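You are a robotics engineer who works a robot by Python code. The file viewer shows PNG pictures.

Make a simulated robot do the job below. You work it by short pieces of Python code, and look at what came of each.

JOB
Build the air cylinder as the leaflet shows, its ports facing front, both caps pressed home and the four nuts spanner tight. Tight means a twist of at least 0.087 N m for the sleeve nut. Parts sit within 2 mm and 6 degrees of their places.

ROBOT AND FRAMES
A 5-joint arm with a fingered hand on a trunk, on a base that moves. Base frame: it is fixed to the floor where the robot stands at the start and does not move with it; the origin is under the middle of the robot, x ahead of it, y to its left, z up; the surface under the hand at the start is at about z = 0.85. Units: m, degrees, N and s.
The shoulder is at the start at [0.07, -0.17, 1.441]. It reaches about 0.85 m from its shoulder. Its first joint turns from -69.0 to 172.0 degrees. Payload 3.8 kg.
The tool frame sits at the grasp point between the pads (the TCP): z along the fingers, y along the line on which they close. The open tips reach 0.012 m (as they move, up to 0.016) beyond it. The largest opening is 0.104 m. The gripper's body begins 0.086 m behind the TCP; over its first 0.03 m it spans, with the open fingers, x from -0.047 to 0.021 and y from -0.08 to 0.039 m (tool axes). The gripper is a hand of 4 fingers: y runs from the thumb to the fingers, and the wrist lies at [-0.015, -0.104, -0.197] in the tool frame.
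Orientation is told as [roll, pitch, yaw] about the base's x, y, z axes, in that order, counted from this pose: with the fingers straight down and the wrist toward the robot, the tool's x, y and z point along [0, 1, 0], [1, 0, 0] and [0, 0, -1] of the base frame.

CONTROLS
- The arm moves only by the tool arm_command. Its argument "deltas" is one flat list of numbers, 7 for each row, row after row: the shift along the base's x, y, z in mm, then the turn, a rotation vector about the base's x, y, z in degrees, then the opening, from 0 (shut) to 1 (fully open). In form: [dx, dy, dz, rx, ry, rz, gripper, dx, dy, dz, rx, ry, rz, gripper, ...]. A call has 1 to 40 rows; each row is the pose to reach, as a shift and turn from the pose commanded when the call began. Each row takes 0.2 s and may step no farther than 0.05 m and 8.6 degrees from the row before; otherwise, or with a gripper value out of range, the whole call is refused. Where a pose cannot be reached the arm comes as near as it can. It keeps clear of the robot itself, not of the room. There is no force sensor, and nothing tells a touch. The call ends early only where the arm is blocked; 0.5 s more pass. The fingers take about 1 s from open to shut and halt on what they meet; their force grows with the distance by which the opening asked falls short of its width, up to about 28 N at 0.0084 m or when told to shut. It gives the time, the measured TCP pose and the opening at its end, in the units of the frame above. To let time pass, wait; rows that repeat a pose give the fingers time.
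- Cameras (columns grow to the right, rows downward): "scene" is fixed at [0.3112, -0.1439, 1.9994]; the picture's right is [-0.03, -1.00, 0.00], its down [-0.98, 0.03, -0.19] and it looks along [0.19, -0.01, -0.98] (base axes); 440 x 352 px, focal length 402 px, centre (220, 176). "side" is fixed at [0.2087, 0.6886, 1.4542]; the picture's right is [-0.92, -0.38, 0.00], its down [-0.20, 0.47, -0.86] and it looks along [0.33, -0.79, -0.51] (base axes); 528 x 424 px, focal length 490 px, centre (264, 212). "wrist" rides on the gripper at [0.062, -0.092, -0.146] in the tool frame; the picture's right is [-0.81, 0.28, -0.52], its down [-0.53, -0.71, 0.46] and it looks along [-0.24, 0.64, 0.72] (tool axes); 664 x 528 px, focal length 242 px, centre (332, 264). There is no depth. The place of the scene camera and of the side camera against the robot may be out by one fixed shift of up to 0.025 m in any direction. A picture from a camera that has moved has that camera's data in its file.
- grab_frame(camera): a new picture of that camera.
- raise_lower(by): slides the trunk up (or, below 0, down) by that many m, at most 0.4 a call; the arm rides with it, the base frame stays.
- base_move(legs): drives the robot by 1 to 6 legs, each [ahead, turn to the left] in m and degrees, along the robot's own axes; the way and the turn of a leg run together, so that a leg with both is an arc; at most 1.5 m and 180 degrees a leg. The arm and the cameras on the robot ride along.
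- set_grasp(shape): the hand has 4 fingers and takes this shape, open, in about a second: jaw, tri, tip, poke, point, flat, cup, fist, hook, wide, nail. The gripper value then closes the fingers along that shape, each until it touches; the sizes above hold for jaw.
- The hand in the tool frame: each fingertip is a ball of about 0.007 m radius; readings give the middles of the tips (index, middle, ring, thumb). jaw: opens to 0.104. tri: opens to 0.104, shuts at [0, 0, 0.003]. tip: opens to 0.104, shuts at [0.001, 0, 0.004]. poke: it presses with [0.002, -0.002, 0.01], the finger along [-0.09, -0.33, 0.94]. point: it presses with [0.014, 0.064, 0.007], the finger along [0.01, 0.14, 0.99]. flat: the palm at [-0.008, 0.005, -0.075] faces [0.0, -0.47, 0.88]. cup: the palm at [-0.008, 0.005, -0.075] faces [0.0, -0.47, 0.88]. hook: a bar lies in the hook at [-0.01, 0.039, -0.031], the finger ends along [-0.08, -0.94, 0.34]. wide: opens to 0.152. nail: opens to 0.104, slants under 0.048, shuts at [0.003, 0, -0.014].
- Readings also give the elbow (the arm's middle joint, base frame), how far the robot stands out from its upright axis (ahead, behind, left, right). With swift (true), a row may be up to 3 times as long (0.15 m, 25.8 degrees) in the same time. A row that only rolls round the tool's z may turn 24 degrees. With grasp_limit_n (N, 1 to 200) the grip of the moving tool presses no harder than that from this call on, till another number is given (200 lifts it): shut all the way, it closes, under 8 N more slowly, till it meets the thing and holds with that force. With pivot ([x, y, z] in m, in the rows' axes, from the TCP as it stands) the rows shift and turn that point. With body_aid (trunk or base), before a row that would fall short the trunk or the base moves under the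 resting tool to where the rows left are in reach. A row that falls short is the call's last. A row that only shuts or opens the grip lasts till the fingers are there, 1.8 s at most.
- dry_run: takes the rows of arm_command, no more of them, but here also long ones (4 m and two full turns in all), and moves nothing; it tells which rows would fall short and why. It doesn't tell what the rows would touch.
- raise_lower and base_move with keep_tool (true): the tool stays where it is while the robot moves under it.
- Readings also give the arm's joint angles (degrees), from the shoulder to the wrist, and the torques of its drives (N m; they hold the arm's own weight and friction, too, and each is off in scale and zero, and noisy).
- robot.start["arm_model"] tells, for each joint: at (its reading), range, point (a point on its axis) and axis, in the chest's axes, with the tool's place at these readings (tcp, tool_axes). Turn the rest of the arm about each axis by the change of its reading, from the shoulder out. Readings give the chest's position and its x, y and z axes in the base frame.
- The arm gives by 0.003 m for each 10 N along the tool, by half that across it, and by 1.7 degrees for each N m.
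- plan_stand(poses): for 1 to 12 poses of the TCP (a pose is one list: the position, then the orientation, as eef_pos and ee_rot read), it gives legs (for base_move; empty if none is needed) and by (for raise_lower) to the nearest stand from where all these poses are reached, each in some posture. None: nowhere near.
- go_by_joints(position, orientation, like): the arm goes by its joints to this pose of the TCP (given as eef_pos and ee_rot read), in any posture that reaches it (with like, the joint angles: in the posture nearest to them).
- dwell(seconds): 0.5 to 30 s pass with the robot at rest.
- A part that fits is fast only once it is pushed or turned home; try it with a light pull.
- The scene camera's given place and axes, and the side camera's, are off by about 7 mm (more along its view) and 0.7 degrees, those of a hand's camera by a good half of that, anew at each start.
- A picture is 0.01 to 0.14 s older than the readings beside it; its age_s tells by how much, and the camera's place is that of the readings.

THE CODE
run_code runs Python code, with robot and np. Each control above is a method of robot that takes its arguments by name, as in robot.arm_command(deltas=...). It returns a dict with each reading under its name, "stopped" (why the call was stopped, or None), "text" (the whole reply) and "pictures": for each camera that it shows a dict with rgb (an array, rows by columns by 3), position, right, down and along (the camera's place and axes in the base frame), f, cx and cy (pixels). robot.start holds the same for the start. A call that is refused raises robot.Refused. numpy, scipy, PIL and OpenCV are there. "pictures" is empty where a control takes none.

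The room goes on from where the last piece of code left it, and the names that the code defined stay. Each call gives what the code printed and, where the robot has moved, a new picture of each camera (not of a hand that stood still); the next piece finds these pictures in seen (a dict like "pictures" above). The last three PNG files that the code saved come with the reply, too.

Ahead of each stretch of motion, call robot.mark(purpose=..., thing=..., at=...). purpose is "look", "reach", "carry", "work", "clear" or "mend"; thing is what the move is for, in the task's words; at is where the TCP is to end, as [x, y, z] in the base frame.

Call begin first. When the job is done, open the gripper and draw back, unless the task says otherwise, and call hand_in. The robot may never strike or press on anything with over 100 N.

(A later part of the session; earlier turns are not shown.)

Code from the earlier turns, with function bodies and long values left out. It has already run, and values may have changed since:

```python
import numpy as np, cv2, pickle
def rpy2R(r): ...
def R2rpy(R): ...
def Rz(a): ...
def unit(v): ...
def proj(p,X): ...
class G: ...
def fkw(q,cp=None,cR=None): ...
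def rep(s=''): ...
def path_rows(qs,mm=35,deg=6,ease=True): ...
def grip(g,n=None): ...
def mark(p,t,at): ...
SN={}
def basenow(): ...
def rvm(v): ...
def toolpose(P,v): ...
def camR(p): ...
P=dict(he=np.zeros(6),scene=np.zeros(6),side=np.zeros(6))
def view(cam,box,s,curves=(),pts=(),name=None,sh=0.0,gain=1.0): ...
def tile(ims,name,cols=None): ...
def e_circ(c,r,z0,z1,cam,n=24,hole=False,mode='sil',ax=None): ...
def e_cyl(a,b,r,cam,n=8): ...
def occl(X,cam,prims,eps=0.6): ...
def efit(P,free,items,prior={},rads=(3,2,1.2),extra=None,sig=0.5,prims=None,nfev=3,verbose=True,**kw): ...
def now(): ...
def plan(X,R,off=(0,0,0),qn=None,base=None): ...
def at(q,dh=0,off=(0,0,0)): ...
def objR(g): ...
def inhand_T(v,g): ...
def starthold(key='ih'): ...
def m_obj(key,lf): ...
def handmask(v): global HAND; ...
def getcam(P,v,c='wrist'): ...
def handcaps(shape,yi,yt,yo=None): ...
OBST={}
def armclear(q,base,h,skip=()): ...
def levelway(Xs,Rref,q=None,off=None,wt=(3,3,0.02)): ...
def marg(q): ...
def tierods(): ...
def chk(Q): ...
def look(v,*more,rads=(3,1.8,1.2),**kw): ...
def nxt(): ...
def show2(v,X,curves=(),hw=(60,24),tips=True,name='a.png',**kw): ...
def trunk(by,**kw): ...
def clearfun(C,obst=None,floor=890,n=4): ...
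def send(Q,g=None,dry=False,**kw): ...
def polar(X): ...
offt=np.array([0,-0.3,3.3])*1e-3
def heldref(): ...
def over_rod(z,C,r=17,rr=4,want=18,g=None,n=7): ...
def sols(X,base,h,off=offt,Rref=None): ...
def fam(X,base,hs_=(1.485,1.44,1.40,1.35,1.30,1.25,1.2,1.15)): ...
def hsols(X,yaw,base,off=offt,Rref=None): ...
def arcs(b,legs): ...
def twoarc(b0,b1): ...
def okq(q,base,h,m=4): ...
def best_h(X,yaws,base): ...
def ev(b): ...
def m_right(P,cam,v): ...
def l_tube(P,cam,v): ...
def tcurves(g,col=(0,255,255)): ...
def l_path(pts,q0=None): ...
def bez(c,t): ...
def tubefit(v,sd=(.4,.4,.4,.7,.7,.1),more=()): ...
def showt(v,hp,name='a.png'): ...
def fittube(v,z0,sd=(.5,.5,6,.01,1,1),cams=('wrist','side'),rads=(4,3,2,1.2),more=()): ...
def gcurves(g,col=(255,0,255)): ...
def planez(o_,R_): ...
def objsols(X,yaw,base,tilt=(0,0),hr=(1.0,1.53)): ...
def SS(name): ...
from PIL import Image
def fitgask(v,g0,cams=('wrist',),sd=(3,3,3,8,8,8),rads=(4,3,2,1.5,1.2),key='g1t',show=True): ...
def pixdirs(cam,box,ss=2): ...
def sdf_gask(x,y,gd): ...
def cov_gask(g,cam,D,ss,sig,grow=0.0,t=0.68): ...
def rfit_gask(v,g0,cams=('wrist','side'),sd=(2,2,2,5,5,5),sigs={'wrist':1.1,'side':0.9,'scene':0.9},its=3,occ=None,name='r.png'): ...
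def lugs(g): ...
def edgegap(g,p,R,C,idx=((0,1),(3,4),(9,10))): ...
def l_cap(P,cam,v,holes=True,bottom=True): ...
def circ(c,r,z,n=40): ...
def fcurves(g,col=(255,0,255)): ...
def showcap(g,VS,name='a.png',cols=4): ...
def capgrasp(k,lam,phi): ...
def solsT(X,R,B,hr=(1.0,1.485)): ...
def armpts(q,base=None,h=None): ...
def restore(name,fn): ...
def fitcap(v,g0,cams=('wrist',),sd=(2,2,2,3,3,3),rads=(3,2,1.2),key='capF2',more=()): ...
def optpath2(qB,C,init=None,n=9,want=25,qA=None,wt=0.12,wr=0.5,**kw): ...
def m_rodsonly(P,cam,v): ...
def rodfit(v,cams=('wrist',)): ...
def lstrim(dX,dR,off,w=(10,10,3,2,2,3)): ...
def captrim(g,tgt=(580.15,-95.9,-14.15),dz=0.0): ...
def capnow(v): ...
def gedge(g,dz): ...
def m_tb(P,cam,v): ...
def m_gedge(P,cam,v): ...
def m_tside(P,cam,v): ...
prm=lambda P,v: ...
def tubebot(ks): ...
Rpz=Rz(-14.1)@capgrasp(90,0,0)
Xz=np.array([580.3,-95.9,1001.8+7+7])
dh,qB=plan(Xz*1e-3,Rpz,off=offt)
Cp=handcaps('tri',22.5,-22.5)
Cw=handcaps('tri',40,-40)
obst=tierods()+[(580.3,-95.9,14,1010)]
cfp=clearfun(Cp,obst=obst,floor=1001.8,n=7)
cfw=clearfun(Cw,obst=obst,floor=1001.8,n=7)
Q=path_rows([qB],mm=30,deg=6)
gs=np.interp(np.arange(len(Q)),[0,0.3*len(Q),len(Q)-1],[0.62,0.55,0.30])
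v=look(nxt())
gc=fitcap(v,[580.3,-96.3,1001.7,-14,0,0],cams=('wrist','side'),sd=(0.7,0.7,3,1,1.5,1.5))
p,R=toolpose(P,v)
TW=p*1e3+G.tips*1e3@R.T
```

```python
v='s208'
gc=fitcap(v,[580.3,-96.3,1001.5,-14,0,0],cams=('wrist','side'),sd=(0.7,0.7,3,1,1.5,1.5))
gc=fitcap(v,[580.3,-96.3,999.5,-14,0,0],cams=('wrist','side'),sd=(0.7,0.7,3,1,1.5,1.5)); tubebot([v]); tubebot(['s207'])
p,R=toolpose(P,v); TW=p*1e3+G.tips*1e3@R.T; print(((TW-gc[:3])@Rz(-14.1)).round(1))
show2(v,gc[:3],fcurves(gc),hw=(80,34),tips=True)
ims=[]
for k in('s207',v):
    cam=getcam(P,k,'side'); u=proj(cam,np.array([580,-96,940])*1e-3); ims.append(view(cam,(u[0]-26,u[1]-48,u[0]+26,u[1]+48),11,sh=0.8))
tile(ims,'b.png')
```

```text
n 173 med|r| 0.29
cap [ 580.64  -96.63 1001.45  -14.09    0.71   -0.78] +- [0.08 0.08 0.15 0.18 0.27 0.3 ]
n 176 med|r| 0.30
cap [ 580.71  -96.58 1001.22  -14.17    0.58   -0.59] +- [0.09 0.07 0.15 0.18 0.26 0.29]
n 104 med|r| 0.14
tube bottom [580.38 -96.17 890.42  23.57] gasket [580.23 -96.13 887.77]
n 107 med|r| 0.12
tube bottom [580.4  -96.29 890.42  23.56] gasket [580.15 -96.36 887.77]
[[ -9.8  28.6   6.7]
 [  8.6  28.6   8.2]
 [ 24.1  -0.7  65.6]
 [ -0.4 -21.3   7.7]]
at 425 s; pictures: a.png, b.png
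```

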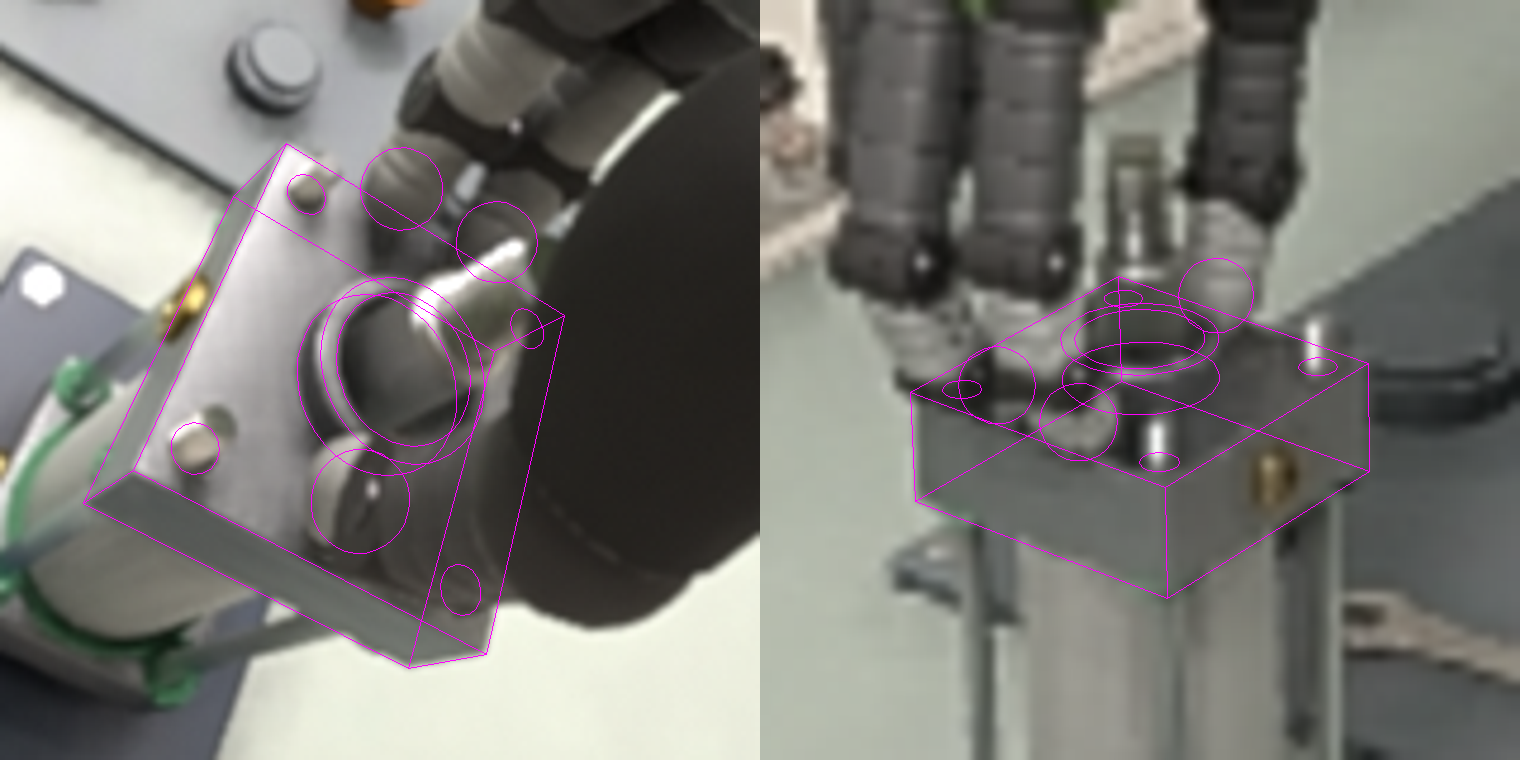

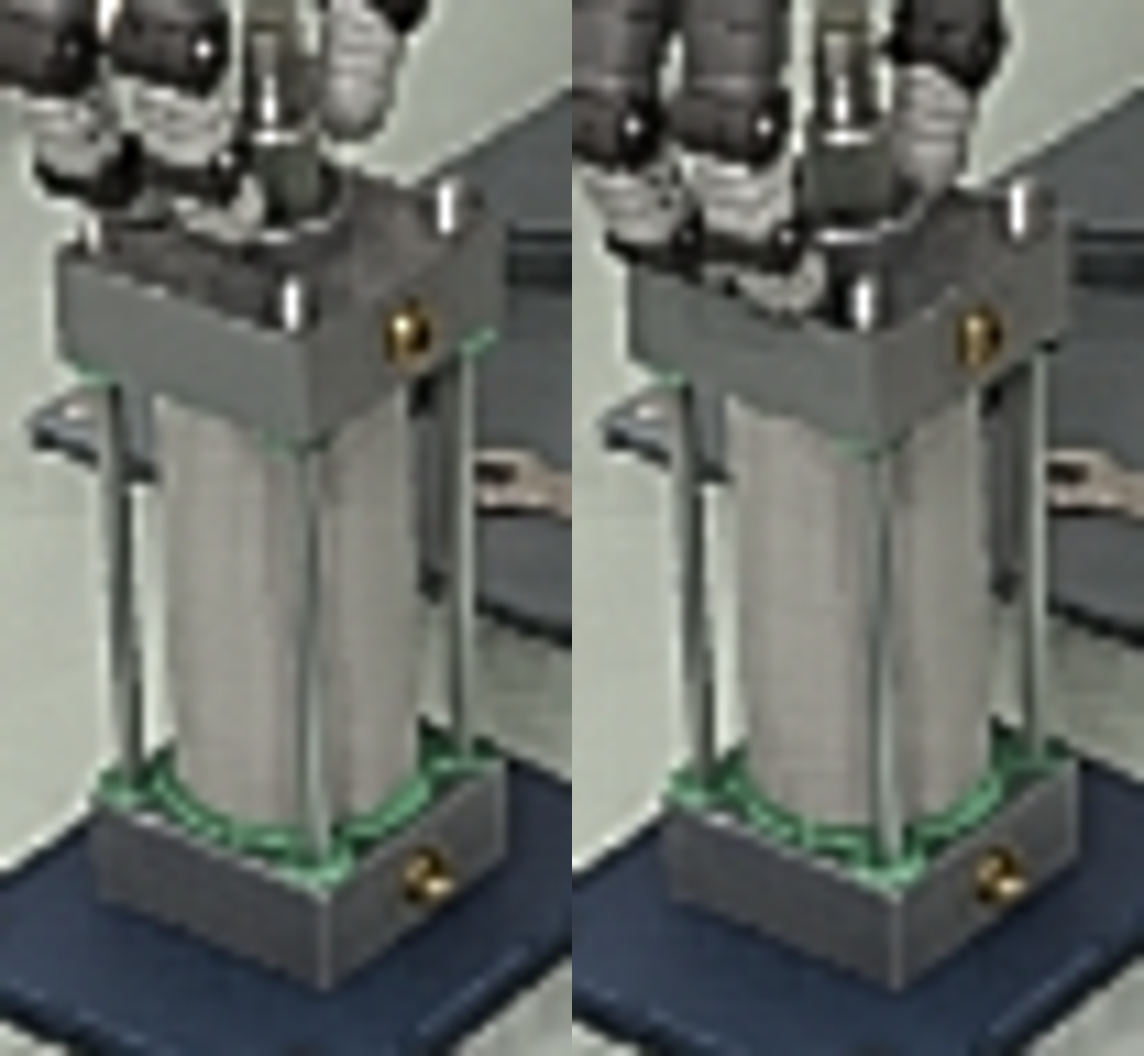

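```python
mark('clear','front cap',at(G.q,0.075))
print(sols(np.array([639,105,872]),basenow(),1.42))
for h in (1.30,1.35,1.40,1.43,1.46,1.48):
    a=sols(np.array([639,105,872+35]),G.base,h); b=sols(np.array([580.3,-96,1068]),G.base,h)
    print(h,'bush',[(np.round(s[0],0),np.round(s[1],0)) for s in a],'fix',[(np.round(s[0],0),np.round(s[1],0)) for s in b])
Xb=np.array([639,105,872])*1e-3; Lb=[]
for k in SN:
    try:
        cam=getcam(P,k); c=(Xb-cam['position'])@camR(cam); u=proj(cam,Xb)
        if c[2]>0 and 20<u[0]<644 and 20<u[1]<508:
            m=cv2.pointPolygonTest(handmask(k),(float(u[0]),float(u[1])),True)
            if m<-22: Lb.append((round(float(c[2]),3),k,u.round(0),round(m)))
    except Exception as e: pass
Lb.sort(key=lambda x:x[0]); print([(d,k) for d,k,u,m in Lb[:40]])
ims=[]
for d,k,u,m in Lb[:24:3]:
    cam=getcam(P,k); hw=int(242*0.036/d); ims.append(view(cam,(u[0]-hw,u[1]-hw,u[0]+hw,u[1]+hw),380/(2*hw),sh=0.7))
tile(ims,'a.png',cols=4)
```

```text
[(np.float64(24.163012364903242), array([ 17.1881,   4.7062,  72.0426, -52.5244,   7.4869]))]
1.3 bush [(np.float64(21.0), array([ 21.,   7.,  98., -83.,  11.]))] fix []
1.35 bush [(np.float64(21.0), array([ 18.,   7.,  92., -73.,  10.]))] fix []
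1.4 bush [(np.float64(22.0), array([ 17.,   6.,  83., -64.,  10.]))] fix [(np.float64(99.0), array([-50., 121.,  97.,  33.,  66.]))]
1.43 bush [(np.float64(23.0), array([ 17.,   6.,  78., -58.,   9.]))] fix [(np.float64(-24.0), array([   3.,   31.,  124., -107.,   60.])), (np.float64(69.0), array([-49., 113., 107.,   6.,  84.]))]
1.46 bush [(np.float64(23.0), array([ 17.,   6.,  71., -51.,   9.]))] fix [(np.float64(-20.0), array([ -1.,  31., 121., -99.,  59.])), (np.float64(15.0), array([-63., 129., 121., -44., 144.]))]
1.48 bush [(np.float64(23.0), array([ 18.,   5.,  66., -47.,   8.]))] fix [(np.float64(-18.0), array([ -3.,  31., 119., -93.,  57.]))]
[(0.078, 's40'), (0.079, 's39'), (0.095, 's38'), (0.102, 's41'), (0.132, 's149'), (0.132, 's150'), (0.151, 's110'), (0.154, 's37'), (0.159, 's36'), (0.161, 's104'), (0.162, 's103'), (0.162, 's106'), (0.162, 's107'), (0.167, 's111'), (0.174, 's108'), (0.174, 's109'), (0.192, 's67'), (0.194, 's66'), (0.195, 's95'), (0.196, 's99'), (0.196, 's101'), (0.196, 's148'), (0.199, 's96'), (0.199, 's100'), (0.203, 's97'), (0.203, 's98'), (0.211, 's151'), (0.218, 's102'), (0.221, 's130'), (0.224, 's144'), (0.224, 's146'), (0.225, 's70'), (0.225, 's78'), (0.225, 's79'), (0.225, 's131'), (0.225, 's145'), (0.226, 's85'), (0.226, 's132'), (0.226, 's133'), (0.227, 's147')]
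at 425 s; pictures: a.png
```

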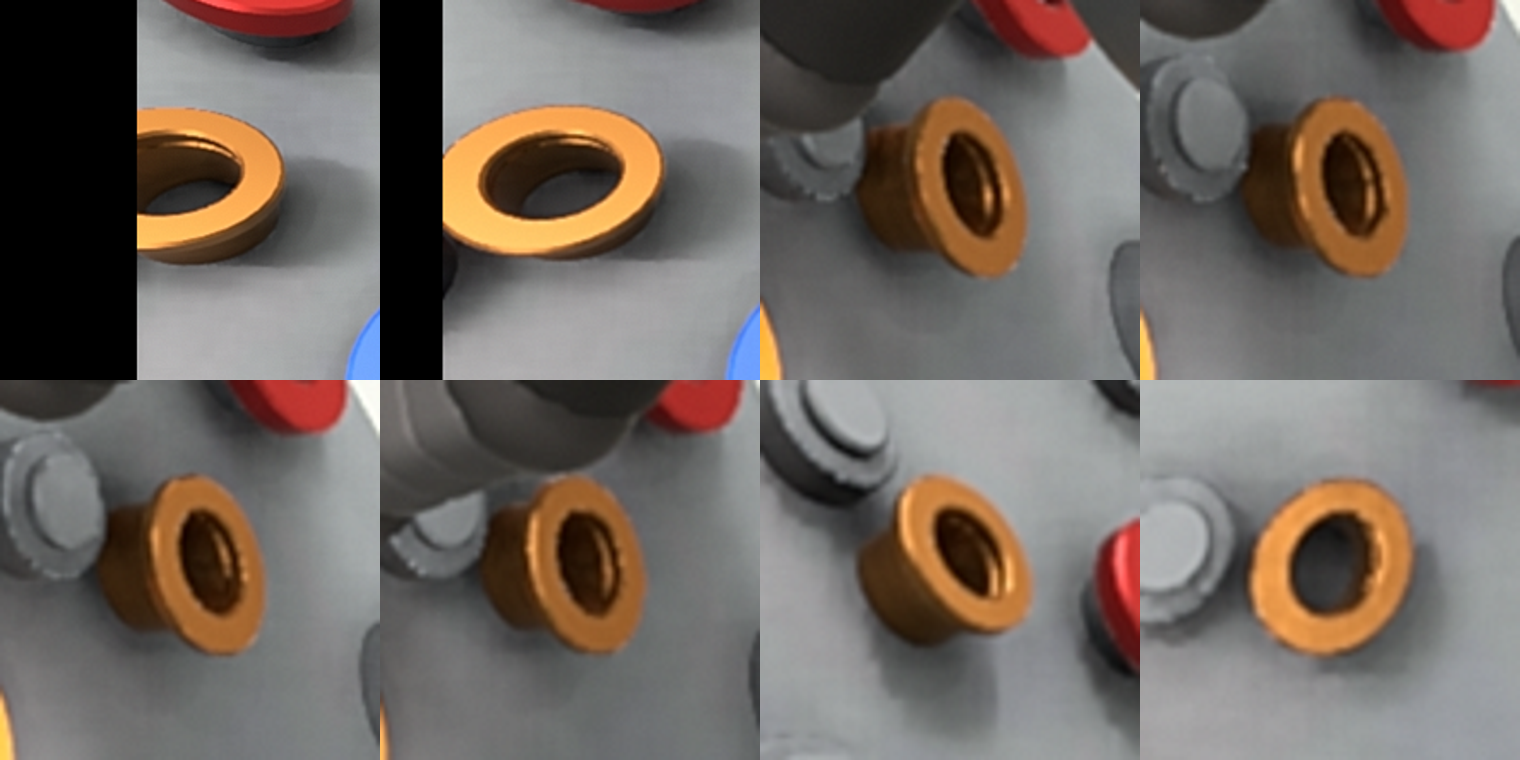

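```python
src='''
def l_bush(P,cam,v):
    """origin at the middle of the flange's top"""
    Rf,tf,Rb,Lb_,Ri=P['d_bush']; o=[(e_circ((0,0),Rf,-tf,0,cam,32),'orange' ),(e_circ((0,0),Ri,0,0,cam,20,True,'far'),'lum')]
    E=o[0][0]; c=cam['position']*1e3
    fl=[('c',0,0,Rf,-tf,0)]
    # flange edge in front of the body has no colour step
    d=E[0]-c; A=(d[:,:2]**2).sum(1); Bq=(c[:2]*d[:,:2]).sum(1); t=-Bq/A; Xq=c+t[:,None]*d; r2=(Xq[:,:2]**2).sum(1); tin=t-np.sqrt(np.maximum((Rb+1)**2-r2,0)/A); zin=c[2]+tin*d[:,2]
    onb=(r2<(Rb+1)**2)&(zin>-Lb_-1)&(zin<0); o[0]=(E[:3]+(E[3]&~onb,),'orange')
    for E in (e_cyl([0,0,-Lb_+1],[0,0,-tf],Rb,cam,8),e_circ((0,0),Rb,-Lb_,-Lb_,cam,24,mode='near')):
        o.append((E[:3]+(E[3]&~occl(E[0],cam,[('c',0,0,Rf,-tf-0.7,0.7)]),),'orange'))
    return o
def bcurves(g,col=(255,0,255)):
    Rf,tf,Rb,Lb_,Ri=P['d_bush']; Rr=objR(g) if len(g)==6 else rvm(np.array([g[3],g[4],0.]))
    return [((g[:3]+l@Rr.T)*1e-3,col) for l in (circ0((0,0),Rf,0),circ0((0,0),Rf,-tf),circ0((0,0),Ri,0),circ0((0,0),Rb,-Lb_))]
def showobj(g,VS,cf,r=0.036,name='a.png',cols=4,dz=0.008,size=380):
    ims=[]
    for k,c in VS:
        cam=getcam(P,k,c); u=proj(cam,g[:3]*1e-3-[0,0,dz]); d=(g[:3]*1e-3-cam['position'])@cam['along']; hw=max(int(cam['f']*r/d),6); ims.append(view(cam,(u[0]-hw,u[1]-hw,u[0]+hw,u[1]+hw),size/(2*hw),cf(g),sh=0.5))
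    tile(ims,name,cols=cols)
'''
open('lib49.py','w').write(src); exec(src)
P['d_bush']=np.array([14.5,2,11,20,8.3]); P['bush']=np.array([638.5,105.4,879.5,0,0])
VS=[(k,'wrist') for k in('s41','s149','s150','s110','s104','s107','s67','s96','s151','s130')]+[('s208','side'),('s208','scene')]
sd=efit(P,['bush','d_bush'],[(k,c,m_obj('bush',l_bush)) for k,c in VS],prior={'bush':(P['bush'].copy(),[3,3,3,0.1,0.1]),'d_bush':(P['d_bush'].copy(),[2,1,2,3,1])},rads=(4,3,2,1.5,1.2))
print(P['bush'].round(2),P['d_bush'].round(2),sd)
showobj(P['bush'],VS,bcurves,r=0.028)
```

```text
n 458 med|r| 0.19
[639.31 105.94 878.47   0.03  -0.  ] [13.69  1.27 10.87 19.11  8.55] {'bush': array([0.0368, 0.028 , 0.0696, 0.0923, 0.0942]), 'd_bush': array([0.0365, 0.2737, 0.067 , 0.2083, 0.045 ])}
at 425 s; pictures: a.png
```

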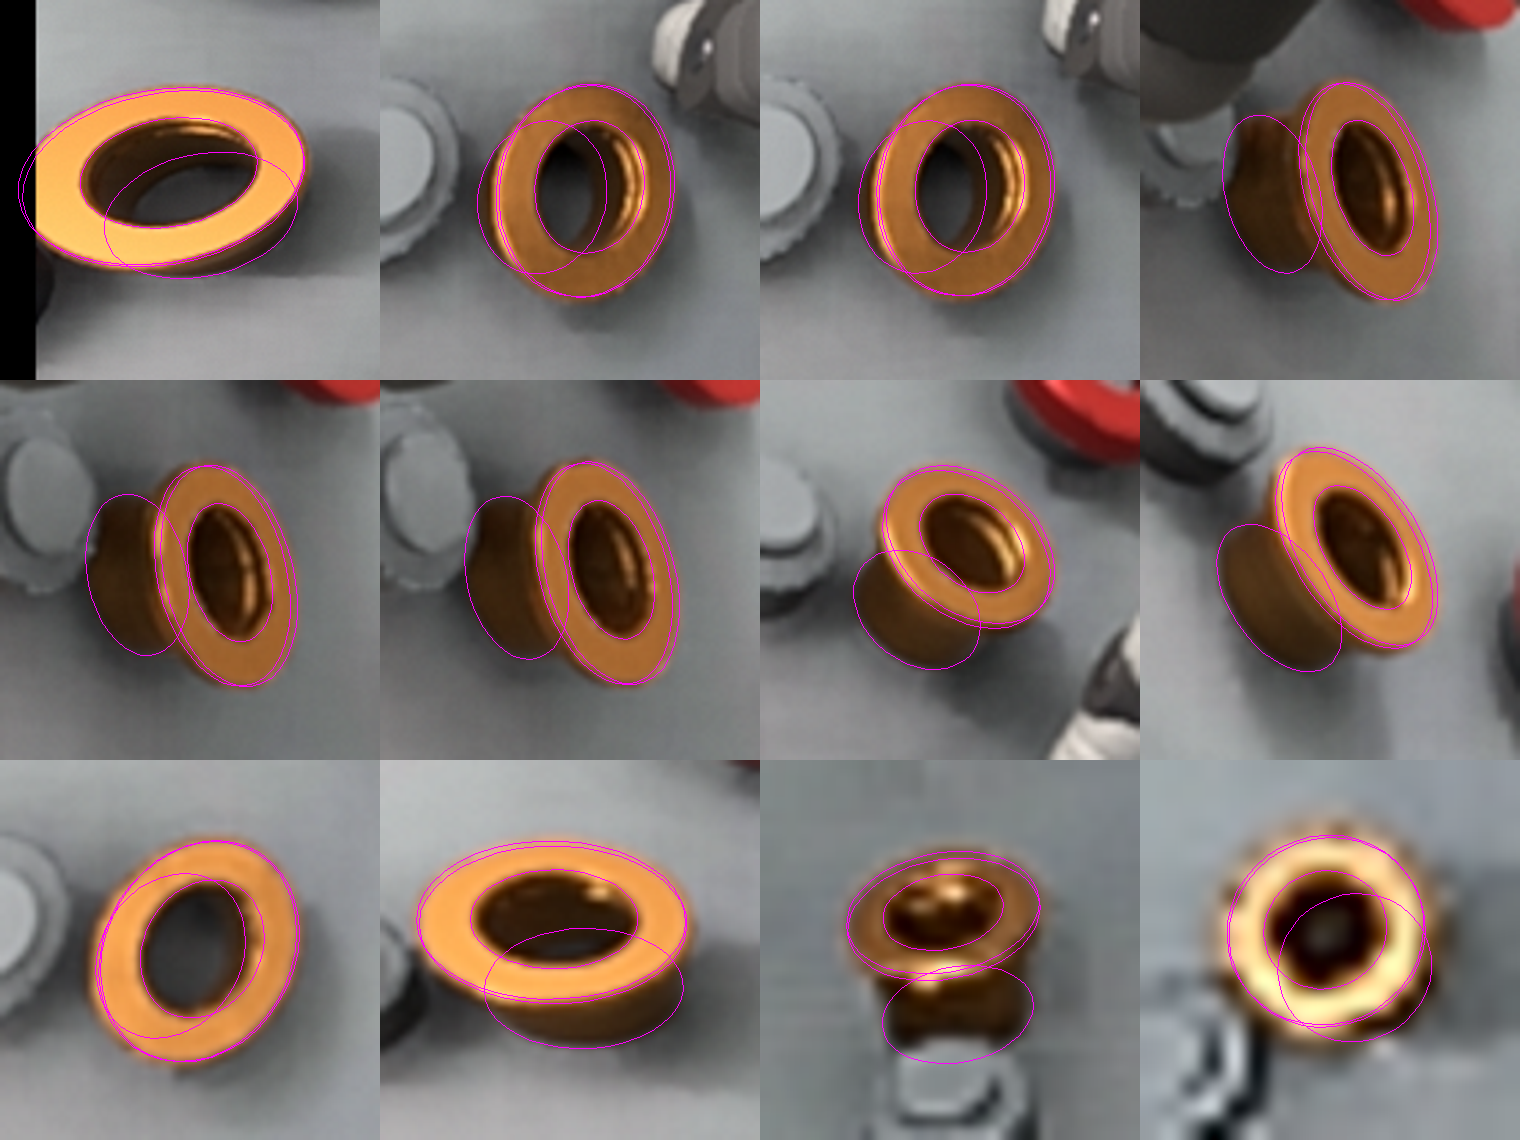

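```python
P['d_bush']=np.array([13.8,1.8,10.9,19.6,8.5])
mark('clear','front cap',at(G.q,0.09))
trunk(1.44-G.hc); rep()
v=look(nxt()); gc=fitcap(v,[580.3,-96.3,1001.5,-14,0,0],cams=('wrist','side'),sd=(0.7,0.7,3,1,1.5,1.5))
OBST['tubeF']=(580.3,-95.9,41,1002)
Xb=np.array([639.3,105.9,870.0])
s=sols(Xb+[0,0,32],G.base,G.hc); print(s); qB=s[0][1]
Co=handcaps('tri',30,-30)
W=optpath2(qB,Co,want=30,n=10,floor=885,wr=0.5)
Q=path_rows(W,mm=42,deg=7.5); ok=chk(Q); print(len(Q), ok)
cf=clearfun(Co,floor=860)
for q in Q: print(q.round(0),np.round(at(q)*1e3,0),R2rpy(fkw(q)[1]).round(0),'%.0f'%cf(q).min(),'%.0f'%marg(q),armclear(q,G.base,G.hc))
```

```text
t427.0 p [ 0.5815 -0.094   1.0964] rpy [ 0.1  0.1 76.1] w0.0304 h1.4400 base [ 0.0284 -0.0216 31.8   ] | meas-model mm [0.2 0.6 2.9] deg [-0.1 -0.5  0.1]
n 218 med|r| 0.13
s209 [-1.34 -0.59 -0.14 -0.    0.05  0.02] +- [0.26 0.19 0.27 0.04 0.06 0.03]
corr mm [-0.81 -0.19  2.96] deg [-0.07 -0.37  0.08]
n 211 med|r| 0.25
cap [ 581.03  -95.21 1002.34  -14.2    -0.14   -0.18] +- [0.09 0.08 0.15 0.21 0.3  0.32]
[(np.float64(23.025709102472447), array([ 17.0289,   5.5898,  74.1809, -54.6235,   8.9061]))]
16 True
[-48. 114. 107.  10.  80.] [ 584.  -97. 1094.] [-1. -1. 74.] 43 18 (144, 'wrist', 'cage')
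[-46. 108. 109.   3.  76.] [ 591. -103. 1091.] [-5. -4. 71.] 40 20 (139, 'wrist', 'cage')
[-44. 101. 111.  -4.  72.] [ 599. -109. 1088.] [-9. -8. 66.] 40 22 (134, 'wrist', 'cage')
[-41.  94. 114. -11.  67.] [ 607. -115. 1087.] [-13. -11.  62.] 44 25 (129, 'wrist', 'cage')
[-37.  86. 116. -18.  61.] [ 614. -119. 1087.] [-16. -15.  57.] 47 28 (124, 'wrist', 'cage')
[-33.  76. 117. -24.  54.] [ 623. -121. 1087.] [-18. -19.  52.] 48 27 (117, 'wrist', 'cage')
[-27.  66. 117. -29.  47.] [ 632. -116. 1085.] [-19. -22.  46.] 45 27 (106, 'wrist', 'cage')
[-20.  54. 116. -34.  39.] [ 644. -106. 1078.] [-18. -25.  40.] 39 28 (89, 'wrist', 'cage')
[-13.  43. 113. -39.  31.] [ 658.  -85. 1066.] [-16. -27.  33.] 32 31 (71, 'wrist', 'cage')
[ -5.  32. 108. -44.  24.] [ 671.  -56. 1044.] [-13. -25.  27.] 33 36 (54, 'wrist', 'cage')
[  1.  24. 102. -48.  18.] [ 678.  -26. 1018.] [-10. -21.  24.] 37 34 (37, 'wrist', 'cage')
[  6.  19.  95. -50.  14.] [678.   4. 991.] [ -7. -16.  23.] 49 28 (29, 'wrist', 'cage')
[ 10.  14.  89. -52.  12.] [672.  32. 964.] [ -5. -11.  22.] 60 23 (36, 'wrist', 'cage')
[ 13.  10.  83. -53.  10.] [662.  62. 939.] [-3. -6. 22.] 65 19 (55, 'wrist', 'cage')
[ 16.   7.  77. -54.   9.] [650.  86. 918.] [-1. -2. 22.] 46 16 (70, 'fore', 'cage')
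[ 17.   6.  74. -55.   9.] [643.  97. 908.] [-0. -0. 23.] 37 15 (75, 'fore', 'cage')
at 427 s; pictures: scene, wrist, side
```

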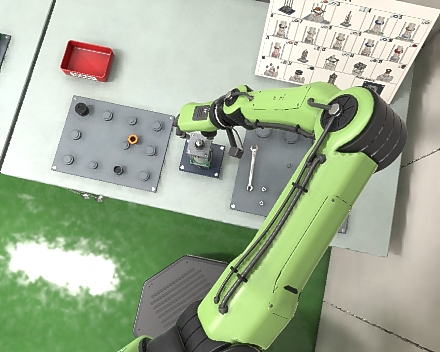

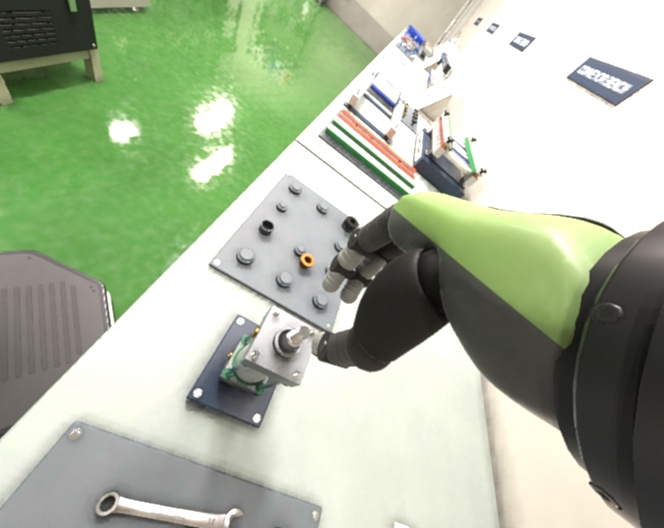

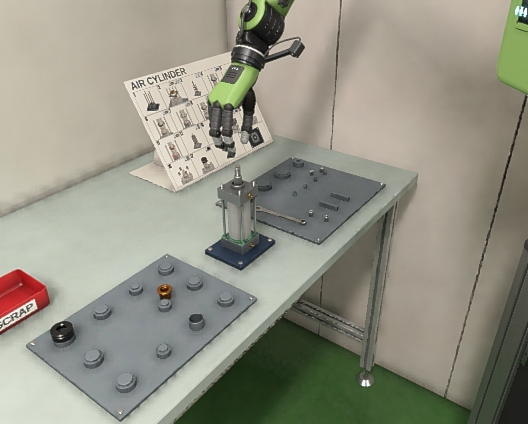

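```python
print([P[k].round(0) for k in('x_lfBL','x_lfBR','x_lfTL','x_lfTR')])
BL,BR,TL,TR=[np.array(P[k],float) for k in('x_lfBL','x_lfBR','x_lfTL','x_lfTR')]
if np.abs(BL).max()>5: BL,BR,TL,TR=[x*1e-3 for x in(BL,BR,TL,TR)]
def lf(u,w): return BL+u*(BR-BL)+w*(TL-BL)
def cellviews(u0,u1,w0,w1):
    out=[]
    for k in SN:
        try:
            cam=getcam(P,k); X=np.array([lf(u0,w0),lf(u1,w0),lf(u1,w1),lf(u0,w1),lf((u0+u1)/2,(w0+w1)/2)]); c=(X-cam['position'])@camR(cam); U=proj(cam,X)
            if (c[:,2]>0.02).all() and (U>0).all() and (U[:,0]<664).all() and (U[:,1]<528).all() and all(cv2.pointPolygonTest(handmask(k),(float(a),float(b)),False)<0 for a,b in U):
                out.append((cv2.contourArea(U[:4].astype(np.float32)),k))
        except Exception as e: pass
    return sorted(out,reverse=True)
def cellimg(k,u0,u1,w0,w1,S=480):
    cam=getcam(P,k); U=proj(cam,np.array([lf(u0,w1),lf(u1,w1),lf(u1,w0),lf(u0,w0)]))-0.5
    H_=cv2.getPerspectiveTransform(np.float32([[0,0],[S,0],[S,S*0.85],[0,S*0.85]]),U.astype(np.float32)); a=cam['rgb'].astype(np.float32); a=a+0.7*(a-cv2.GaussianBlur(a,(0,0),1))
    return Image.fromarray(np.clip(cv2.warpPerspective(a,H_,(S,int(S*0.85)),flags=cv2.INTER_CUBIC|cv2.WARP_INVERSE_MAP),0,255).astype(np.uint8))
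cells={12:(1,1),14:(3,1),15:(4,1),16:(0,0),17:(1,0),18:(2,0)}; ims=[]
for n,(i,j) in cells.items():
    bx=(0.01+i*0.194,0.02+(i+1)*0.194,0.01+j*0.215,0.04+(j+1)*0.215); L_=cellviews(*bx); print(n,[(int(a),k) for a,k in L_[:4]])
    if L_: ims.append(cellimg(L_[0][1],*bx))
tile(ims,'a.png',cols=3)
```

```text
[array([ 839., -265.,  857.]), array([ 729., -668.,  857.]), array([ 982., -303., 1117.]), array([ 872., -705., 1117.])]
12 [(3505, 's3'), (2767, 's136'), (2733, 's135'), (2720, 's137')]
14 [(8552, 's58'), (8516, 's57'), (5735, 's56'), (5675, 's59')]
15 [(4489, 's58'), (4477, 's57'), (3301, 's56'), (3274, 's59')]
16 [(5083, 's4'), (3212, 's95'), (3199, 's101'), (3113, 's99')]
17 [(5636, 's5'), (3812, 's3'), (2528, 's197'), (2513, 's194')]
18 [(7210, 's56'), (7161, 's59'), (4159, 's194'), (3287, 's3')]
at 427 s; pictures: a.png
```

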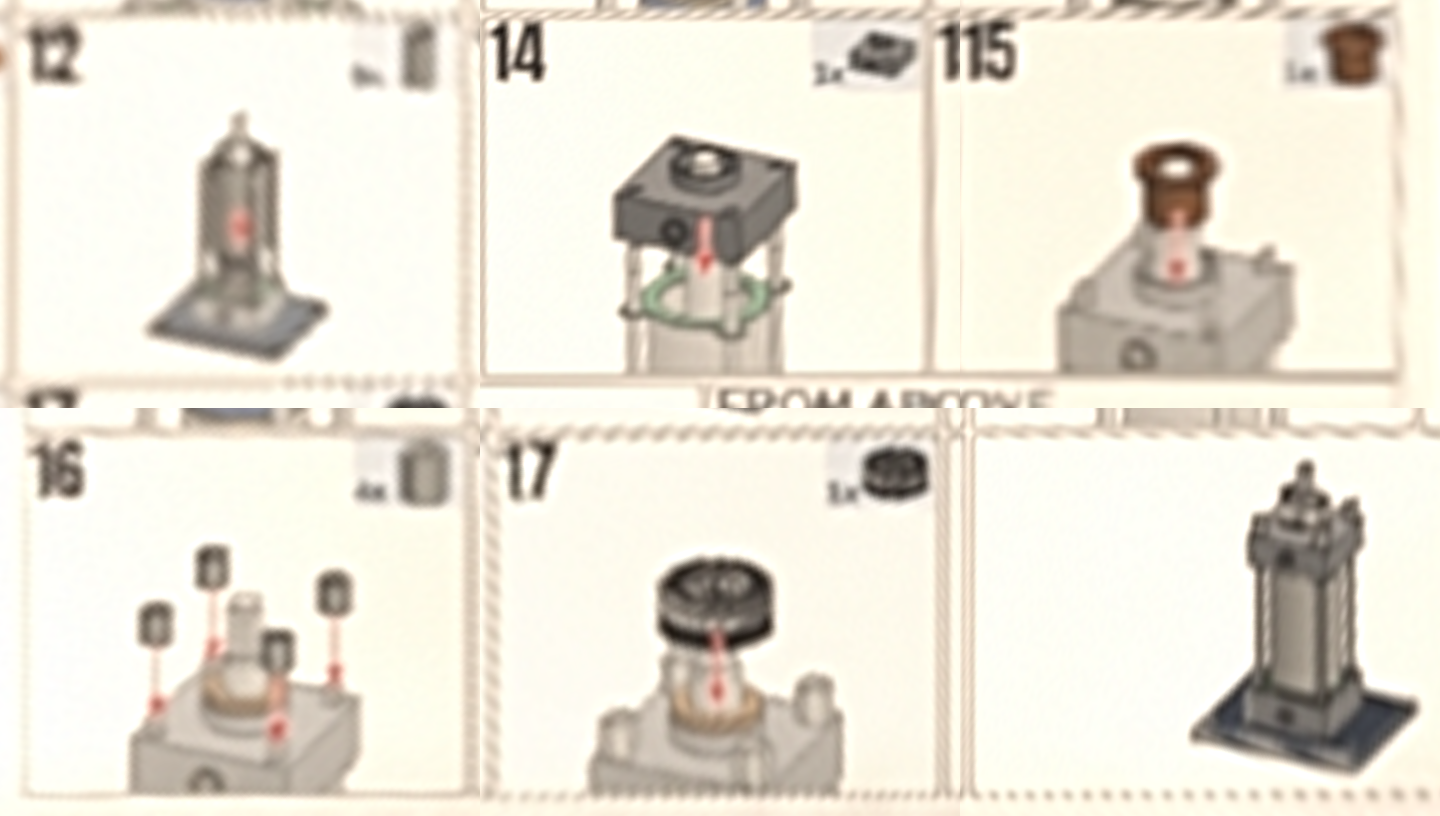

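```python
mark('reach','bush',Xb*1e-3)
send(Q,0.44); rep()
v=look(nxt())
def fitbush(v,g0,cams=('wrist',),sd=(2,2,2,3,3),rads=(3,2,1.2),key='bush2'):
    P[key]=np.array(g0,float)
    s=efit(P,[key],[(v,c,m_obj(key,l_bush)) for c in cams],prior={key:(np.array(g0,float),list(sd))},rads=rads); print('bush',P[key].round(2),'+-',s[key].round(2)); return P[key].copy()
gb=fitbush(v,P['bush'],sd=(2,2,0.5,0.1,0.1))
p,R=toolpose(P,v); print('tips',(p*1e3+G.tips*1e3@R.T).round(1),'mid',(p+R@offt)*1e3,R2rpy(R))
show2(v,gb[:3],bcurves(gb),hw=(80,30))
```

```text
t430.8 p [0.6455 0.0972 0.9072] rpy [-0.2  0.  22.9] w0.0445 h1.4400 base [ 0.0284 -0.0216 31.8   ] | meas-model mm [ 1.7 -0.4  1.9] deg [-0.2 -0.1  0.1]
n 110 med|r| 0.08
s210 [ 0.87 -0.97  0.17  0.    0.01  0.02] +- [0.1  0.16 0.13 0.05 0.06 0.04]
corr mm [ 2.02 -1.22  2.12] deg [-0.14 -0.04  0.12]
n 39 med|r| 0.12
bush [639.47 105.74 878.29   0.02  -0.01] +- [0.27 0.1  0.43 0.1  0.1 ]
tips [[670.2 116.2 903.6]
 [676.4 101.  903.4]
 [649.6  70.4 963.9]
 [617.1  83.2 904.6]] mid [645.4993  96.2889 904.0957] [-0.1593  0.0122 22.8979]
at 431 s; pictures: scene, wrist, side, a.png
```

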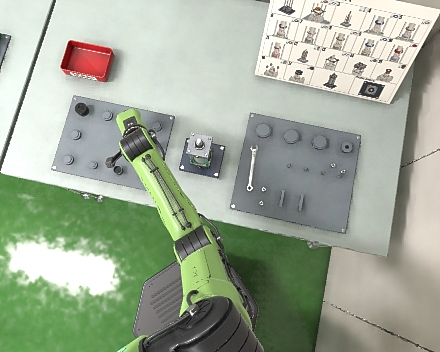

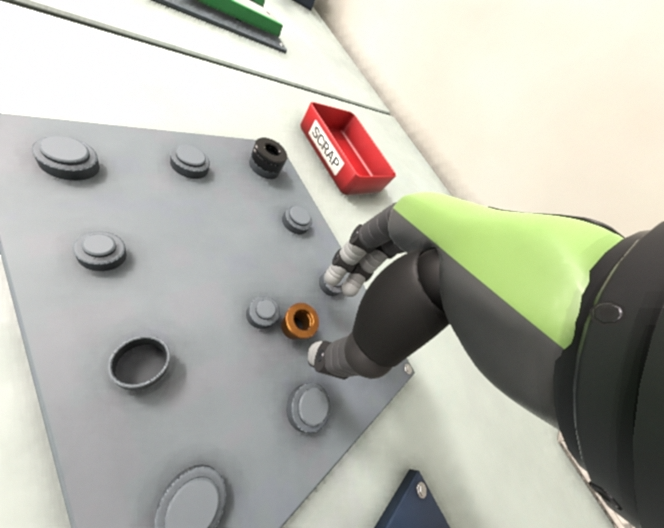

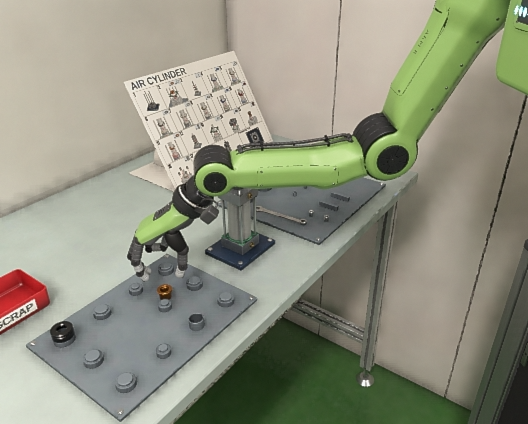

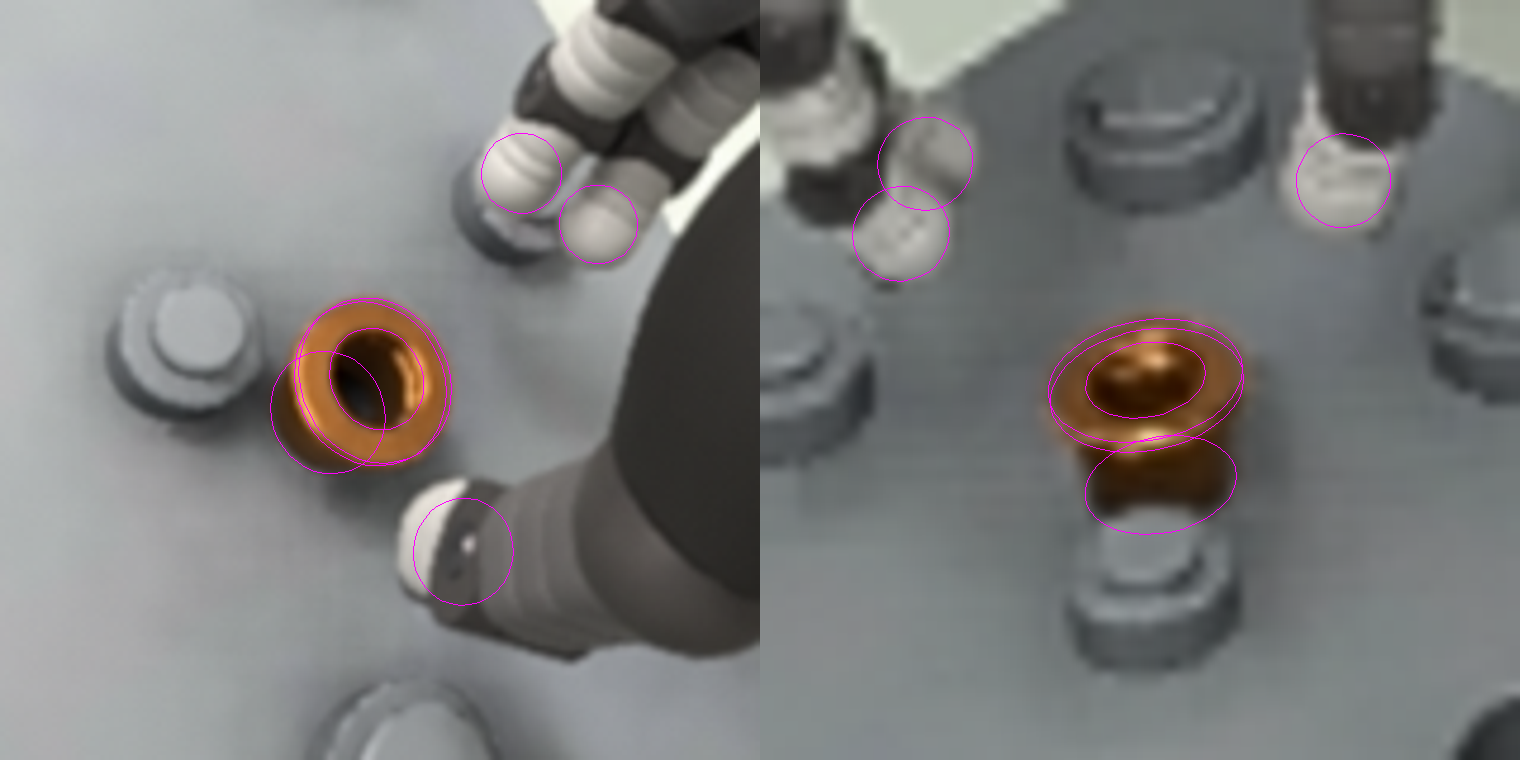

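```python
Rn=now()[1]; Xg=np.array([639.4,105.8,869.6])-1.0*unit(np.r_[Rn[:2,1],0])
W=levelway([Xg+[1.5,-2.2,20],Xg+[0,0,9],Xg],rpy2R([0,0,23.5]),off=offt)
Q=path_rows(W,mm=14,deg=5)
for q in Q: print((at(q,0,offt)*1e3).round(1),R2rpy(G.dR@fkw(q)[1]).round(1),armclear(q,basenow(),G.hc))
mark('reach','bush',Xg*1e-3)
send(Q); rep()
v=look(nxt()); gb=fitbush(v,P['bush'],sd=(2,2,0.5,0.1,0.1))
p,R=toolpose(P,v); print('tips',(p*1e3+G.tips*1e3@R.T).round(1),'mid',(p+R@offt)*1e3,Xg,R2rpy(R))
show2(v,gb[:3],bcurves(gb),hw=(70,26))
```

```text
[643.7  99.  899.9] [-0.1 -0.  23.3] (68, 'fore', 'cage')
[639.6 103.5 888. ] [ 0.   0.  24.2] (67, 'fore', 'cage')
[638.4 105.5 874.9] [-0.  -0.  24.7] (64, 'fore', 'cage')
[638.5 105.4 869.6] [ 0.   0.  24.7] (63, 'fore', 'cage')
 t432.0 p [0.6371 0.1063 0.8738] rpy [ 0.1 -0.1 24.6] w0.0445 h1.4400 base [ 0.0284 -0.0216 31.8   ] | meas-model mm [ 0.4 -0.5  3. ] deg [-0.  -0.1 -0. ]
n 90 med|r| 0.09
s211 [ 0.2  -1.52 -0.13 -0.05  0.07 -0.01] +- [0.24 0.2  0.14 0.06 0.06 0.06]
corr mm [ 0.67 -1.46  2.45] deg [-0.03  0.04 -0.05]
n 32 med|r| 0.23
bush [639.14 105.71 878.46   0.04  -0.  ] +- [0.34 0.11 0.42 0.1  0.1 ]
tips [[661.3 125.8 869.4]
 [667.9 110.8 869.2]
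 [642.1  79.2 929.6]
 [609.1  91.3 870.4]] mid [637.1285 105.1741 869.9303] [638.4788 105.4109 869.6   ] [ 0.1337  0.026  24.5578]
at 432 s; pictures: scene, wrist, side, a.png
```

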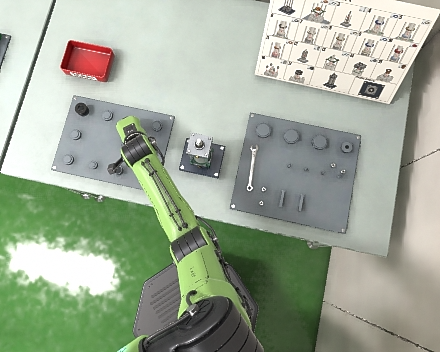

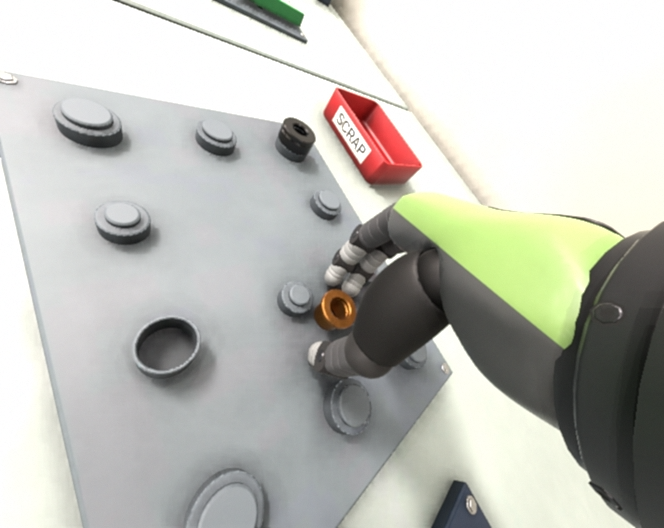

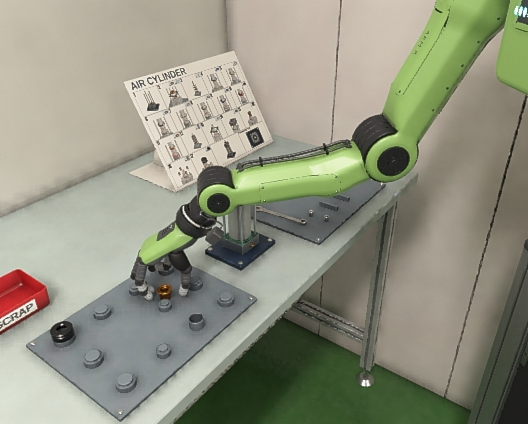

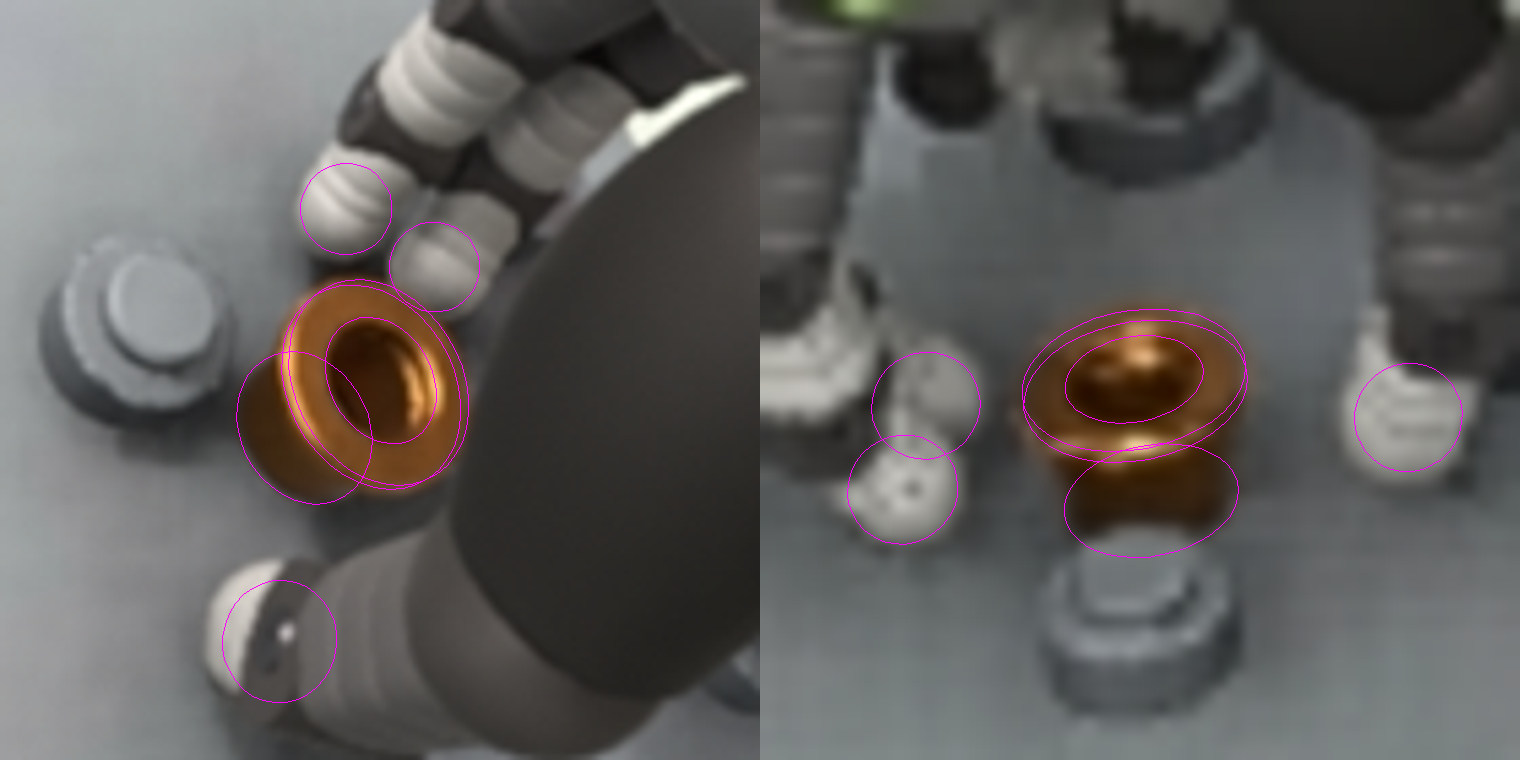

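```python
grip(0.14,3); rep(); print(G.tips*1e3)
v=look(nxt()); gb=fitbush(v,P['bush'],cams=('wrist','side'),sd=(2,2,1,6,6),rads=(4,3,2,1.2))
def sethold5(v,g):
    G.ho,G.hR=inhand_T(v,np.r_[g[:3],0,g[3],g[4]]); starthold(); print('in hand',(G.ho*1e3).round(2),G.hR[:,2].round(3),'tilt %.1f'%np.degrees(np.arccos(-G.hR[2,2])))
sethold5(v,gb)
show2(v,gb[:3],bcurves(gb),hw=(60,24))
```

```text
t433.3 p [0.6369 0.1063 0.8734] rpy [ 0.1 -0.1 24.6] w0.0206 h1.4400 base [ 0.0284 -0.0216 31.8   ] | meas-model mm [ 0.2 -0.5  2.6] deg [-0.  -0.1 -0. ]
[[  8.9  14.3   4.5]
 [ -8.1  15.1   3.5]
 [-25.3  -6.  -60.5]
 [  0.2 -18.1   2.9]]
n 110 med|r| 0.11
s212 [ 0.34 -1.57 -0.09  0.    0.04 -0.04] +- [0.08 0.14 0.11 0.05 0.05 0.04]
corr mm [ 0.59 -1.46  2.07] deg [ 0.03  0.02 -0.08]
n 59 med|r| 0.25
bush [639.19 105.23 877.54  -1.61   1.81] +- [0.28 0.2  0.38 0.8  0.9 ]
in hand [-0.81  1.67 -4.69] [ 0.016  0.041 -0.999] tilt 2.5
at 433 s; pictures: scene, wrist, side, a.png
```

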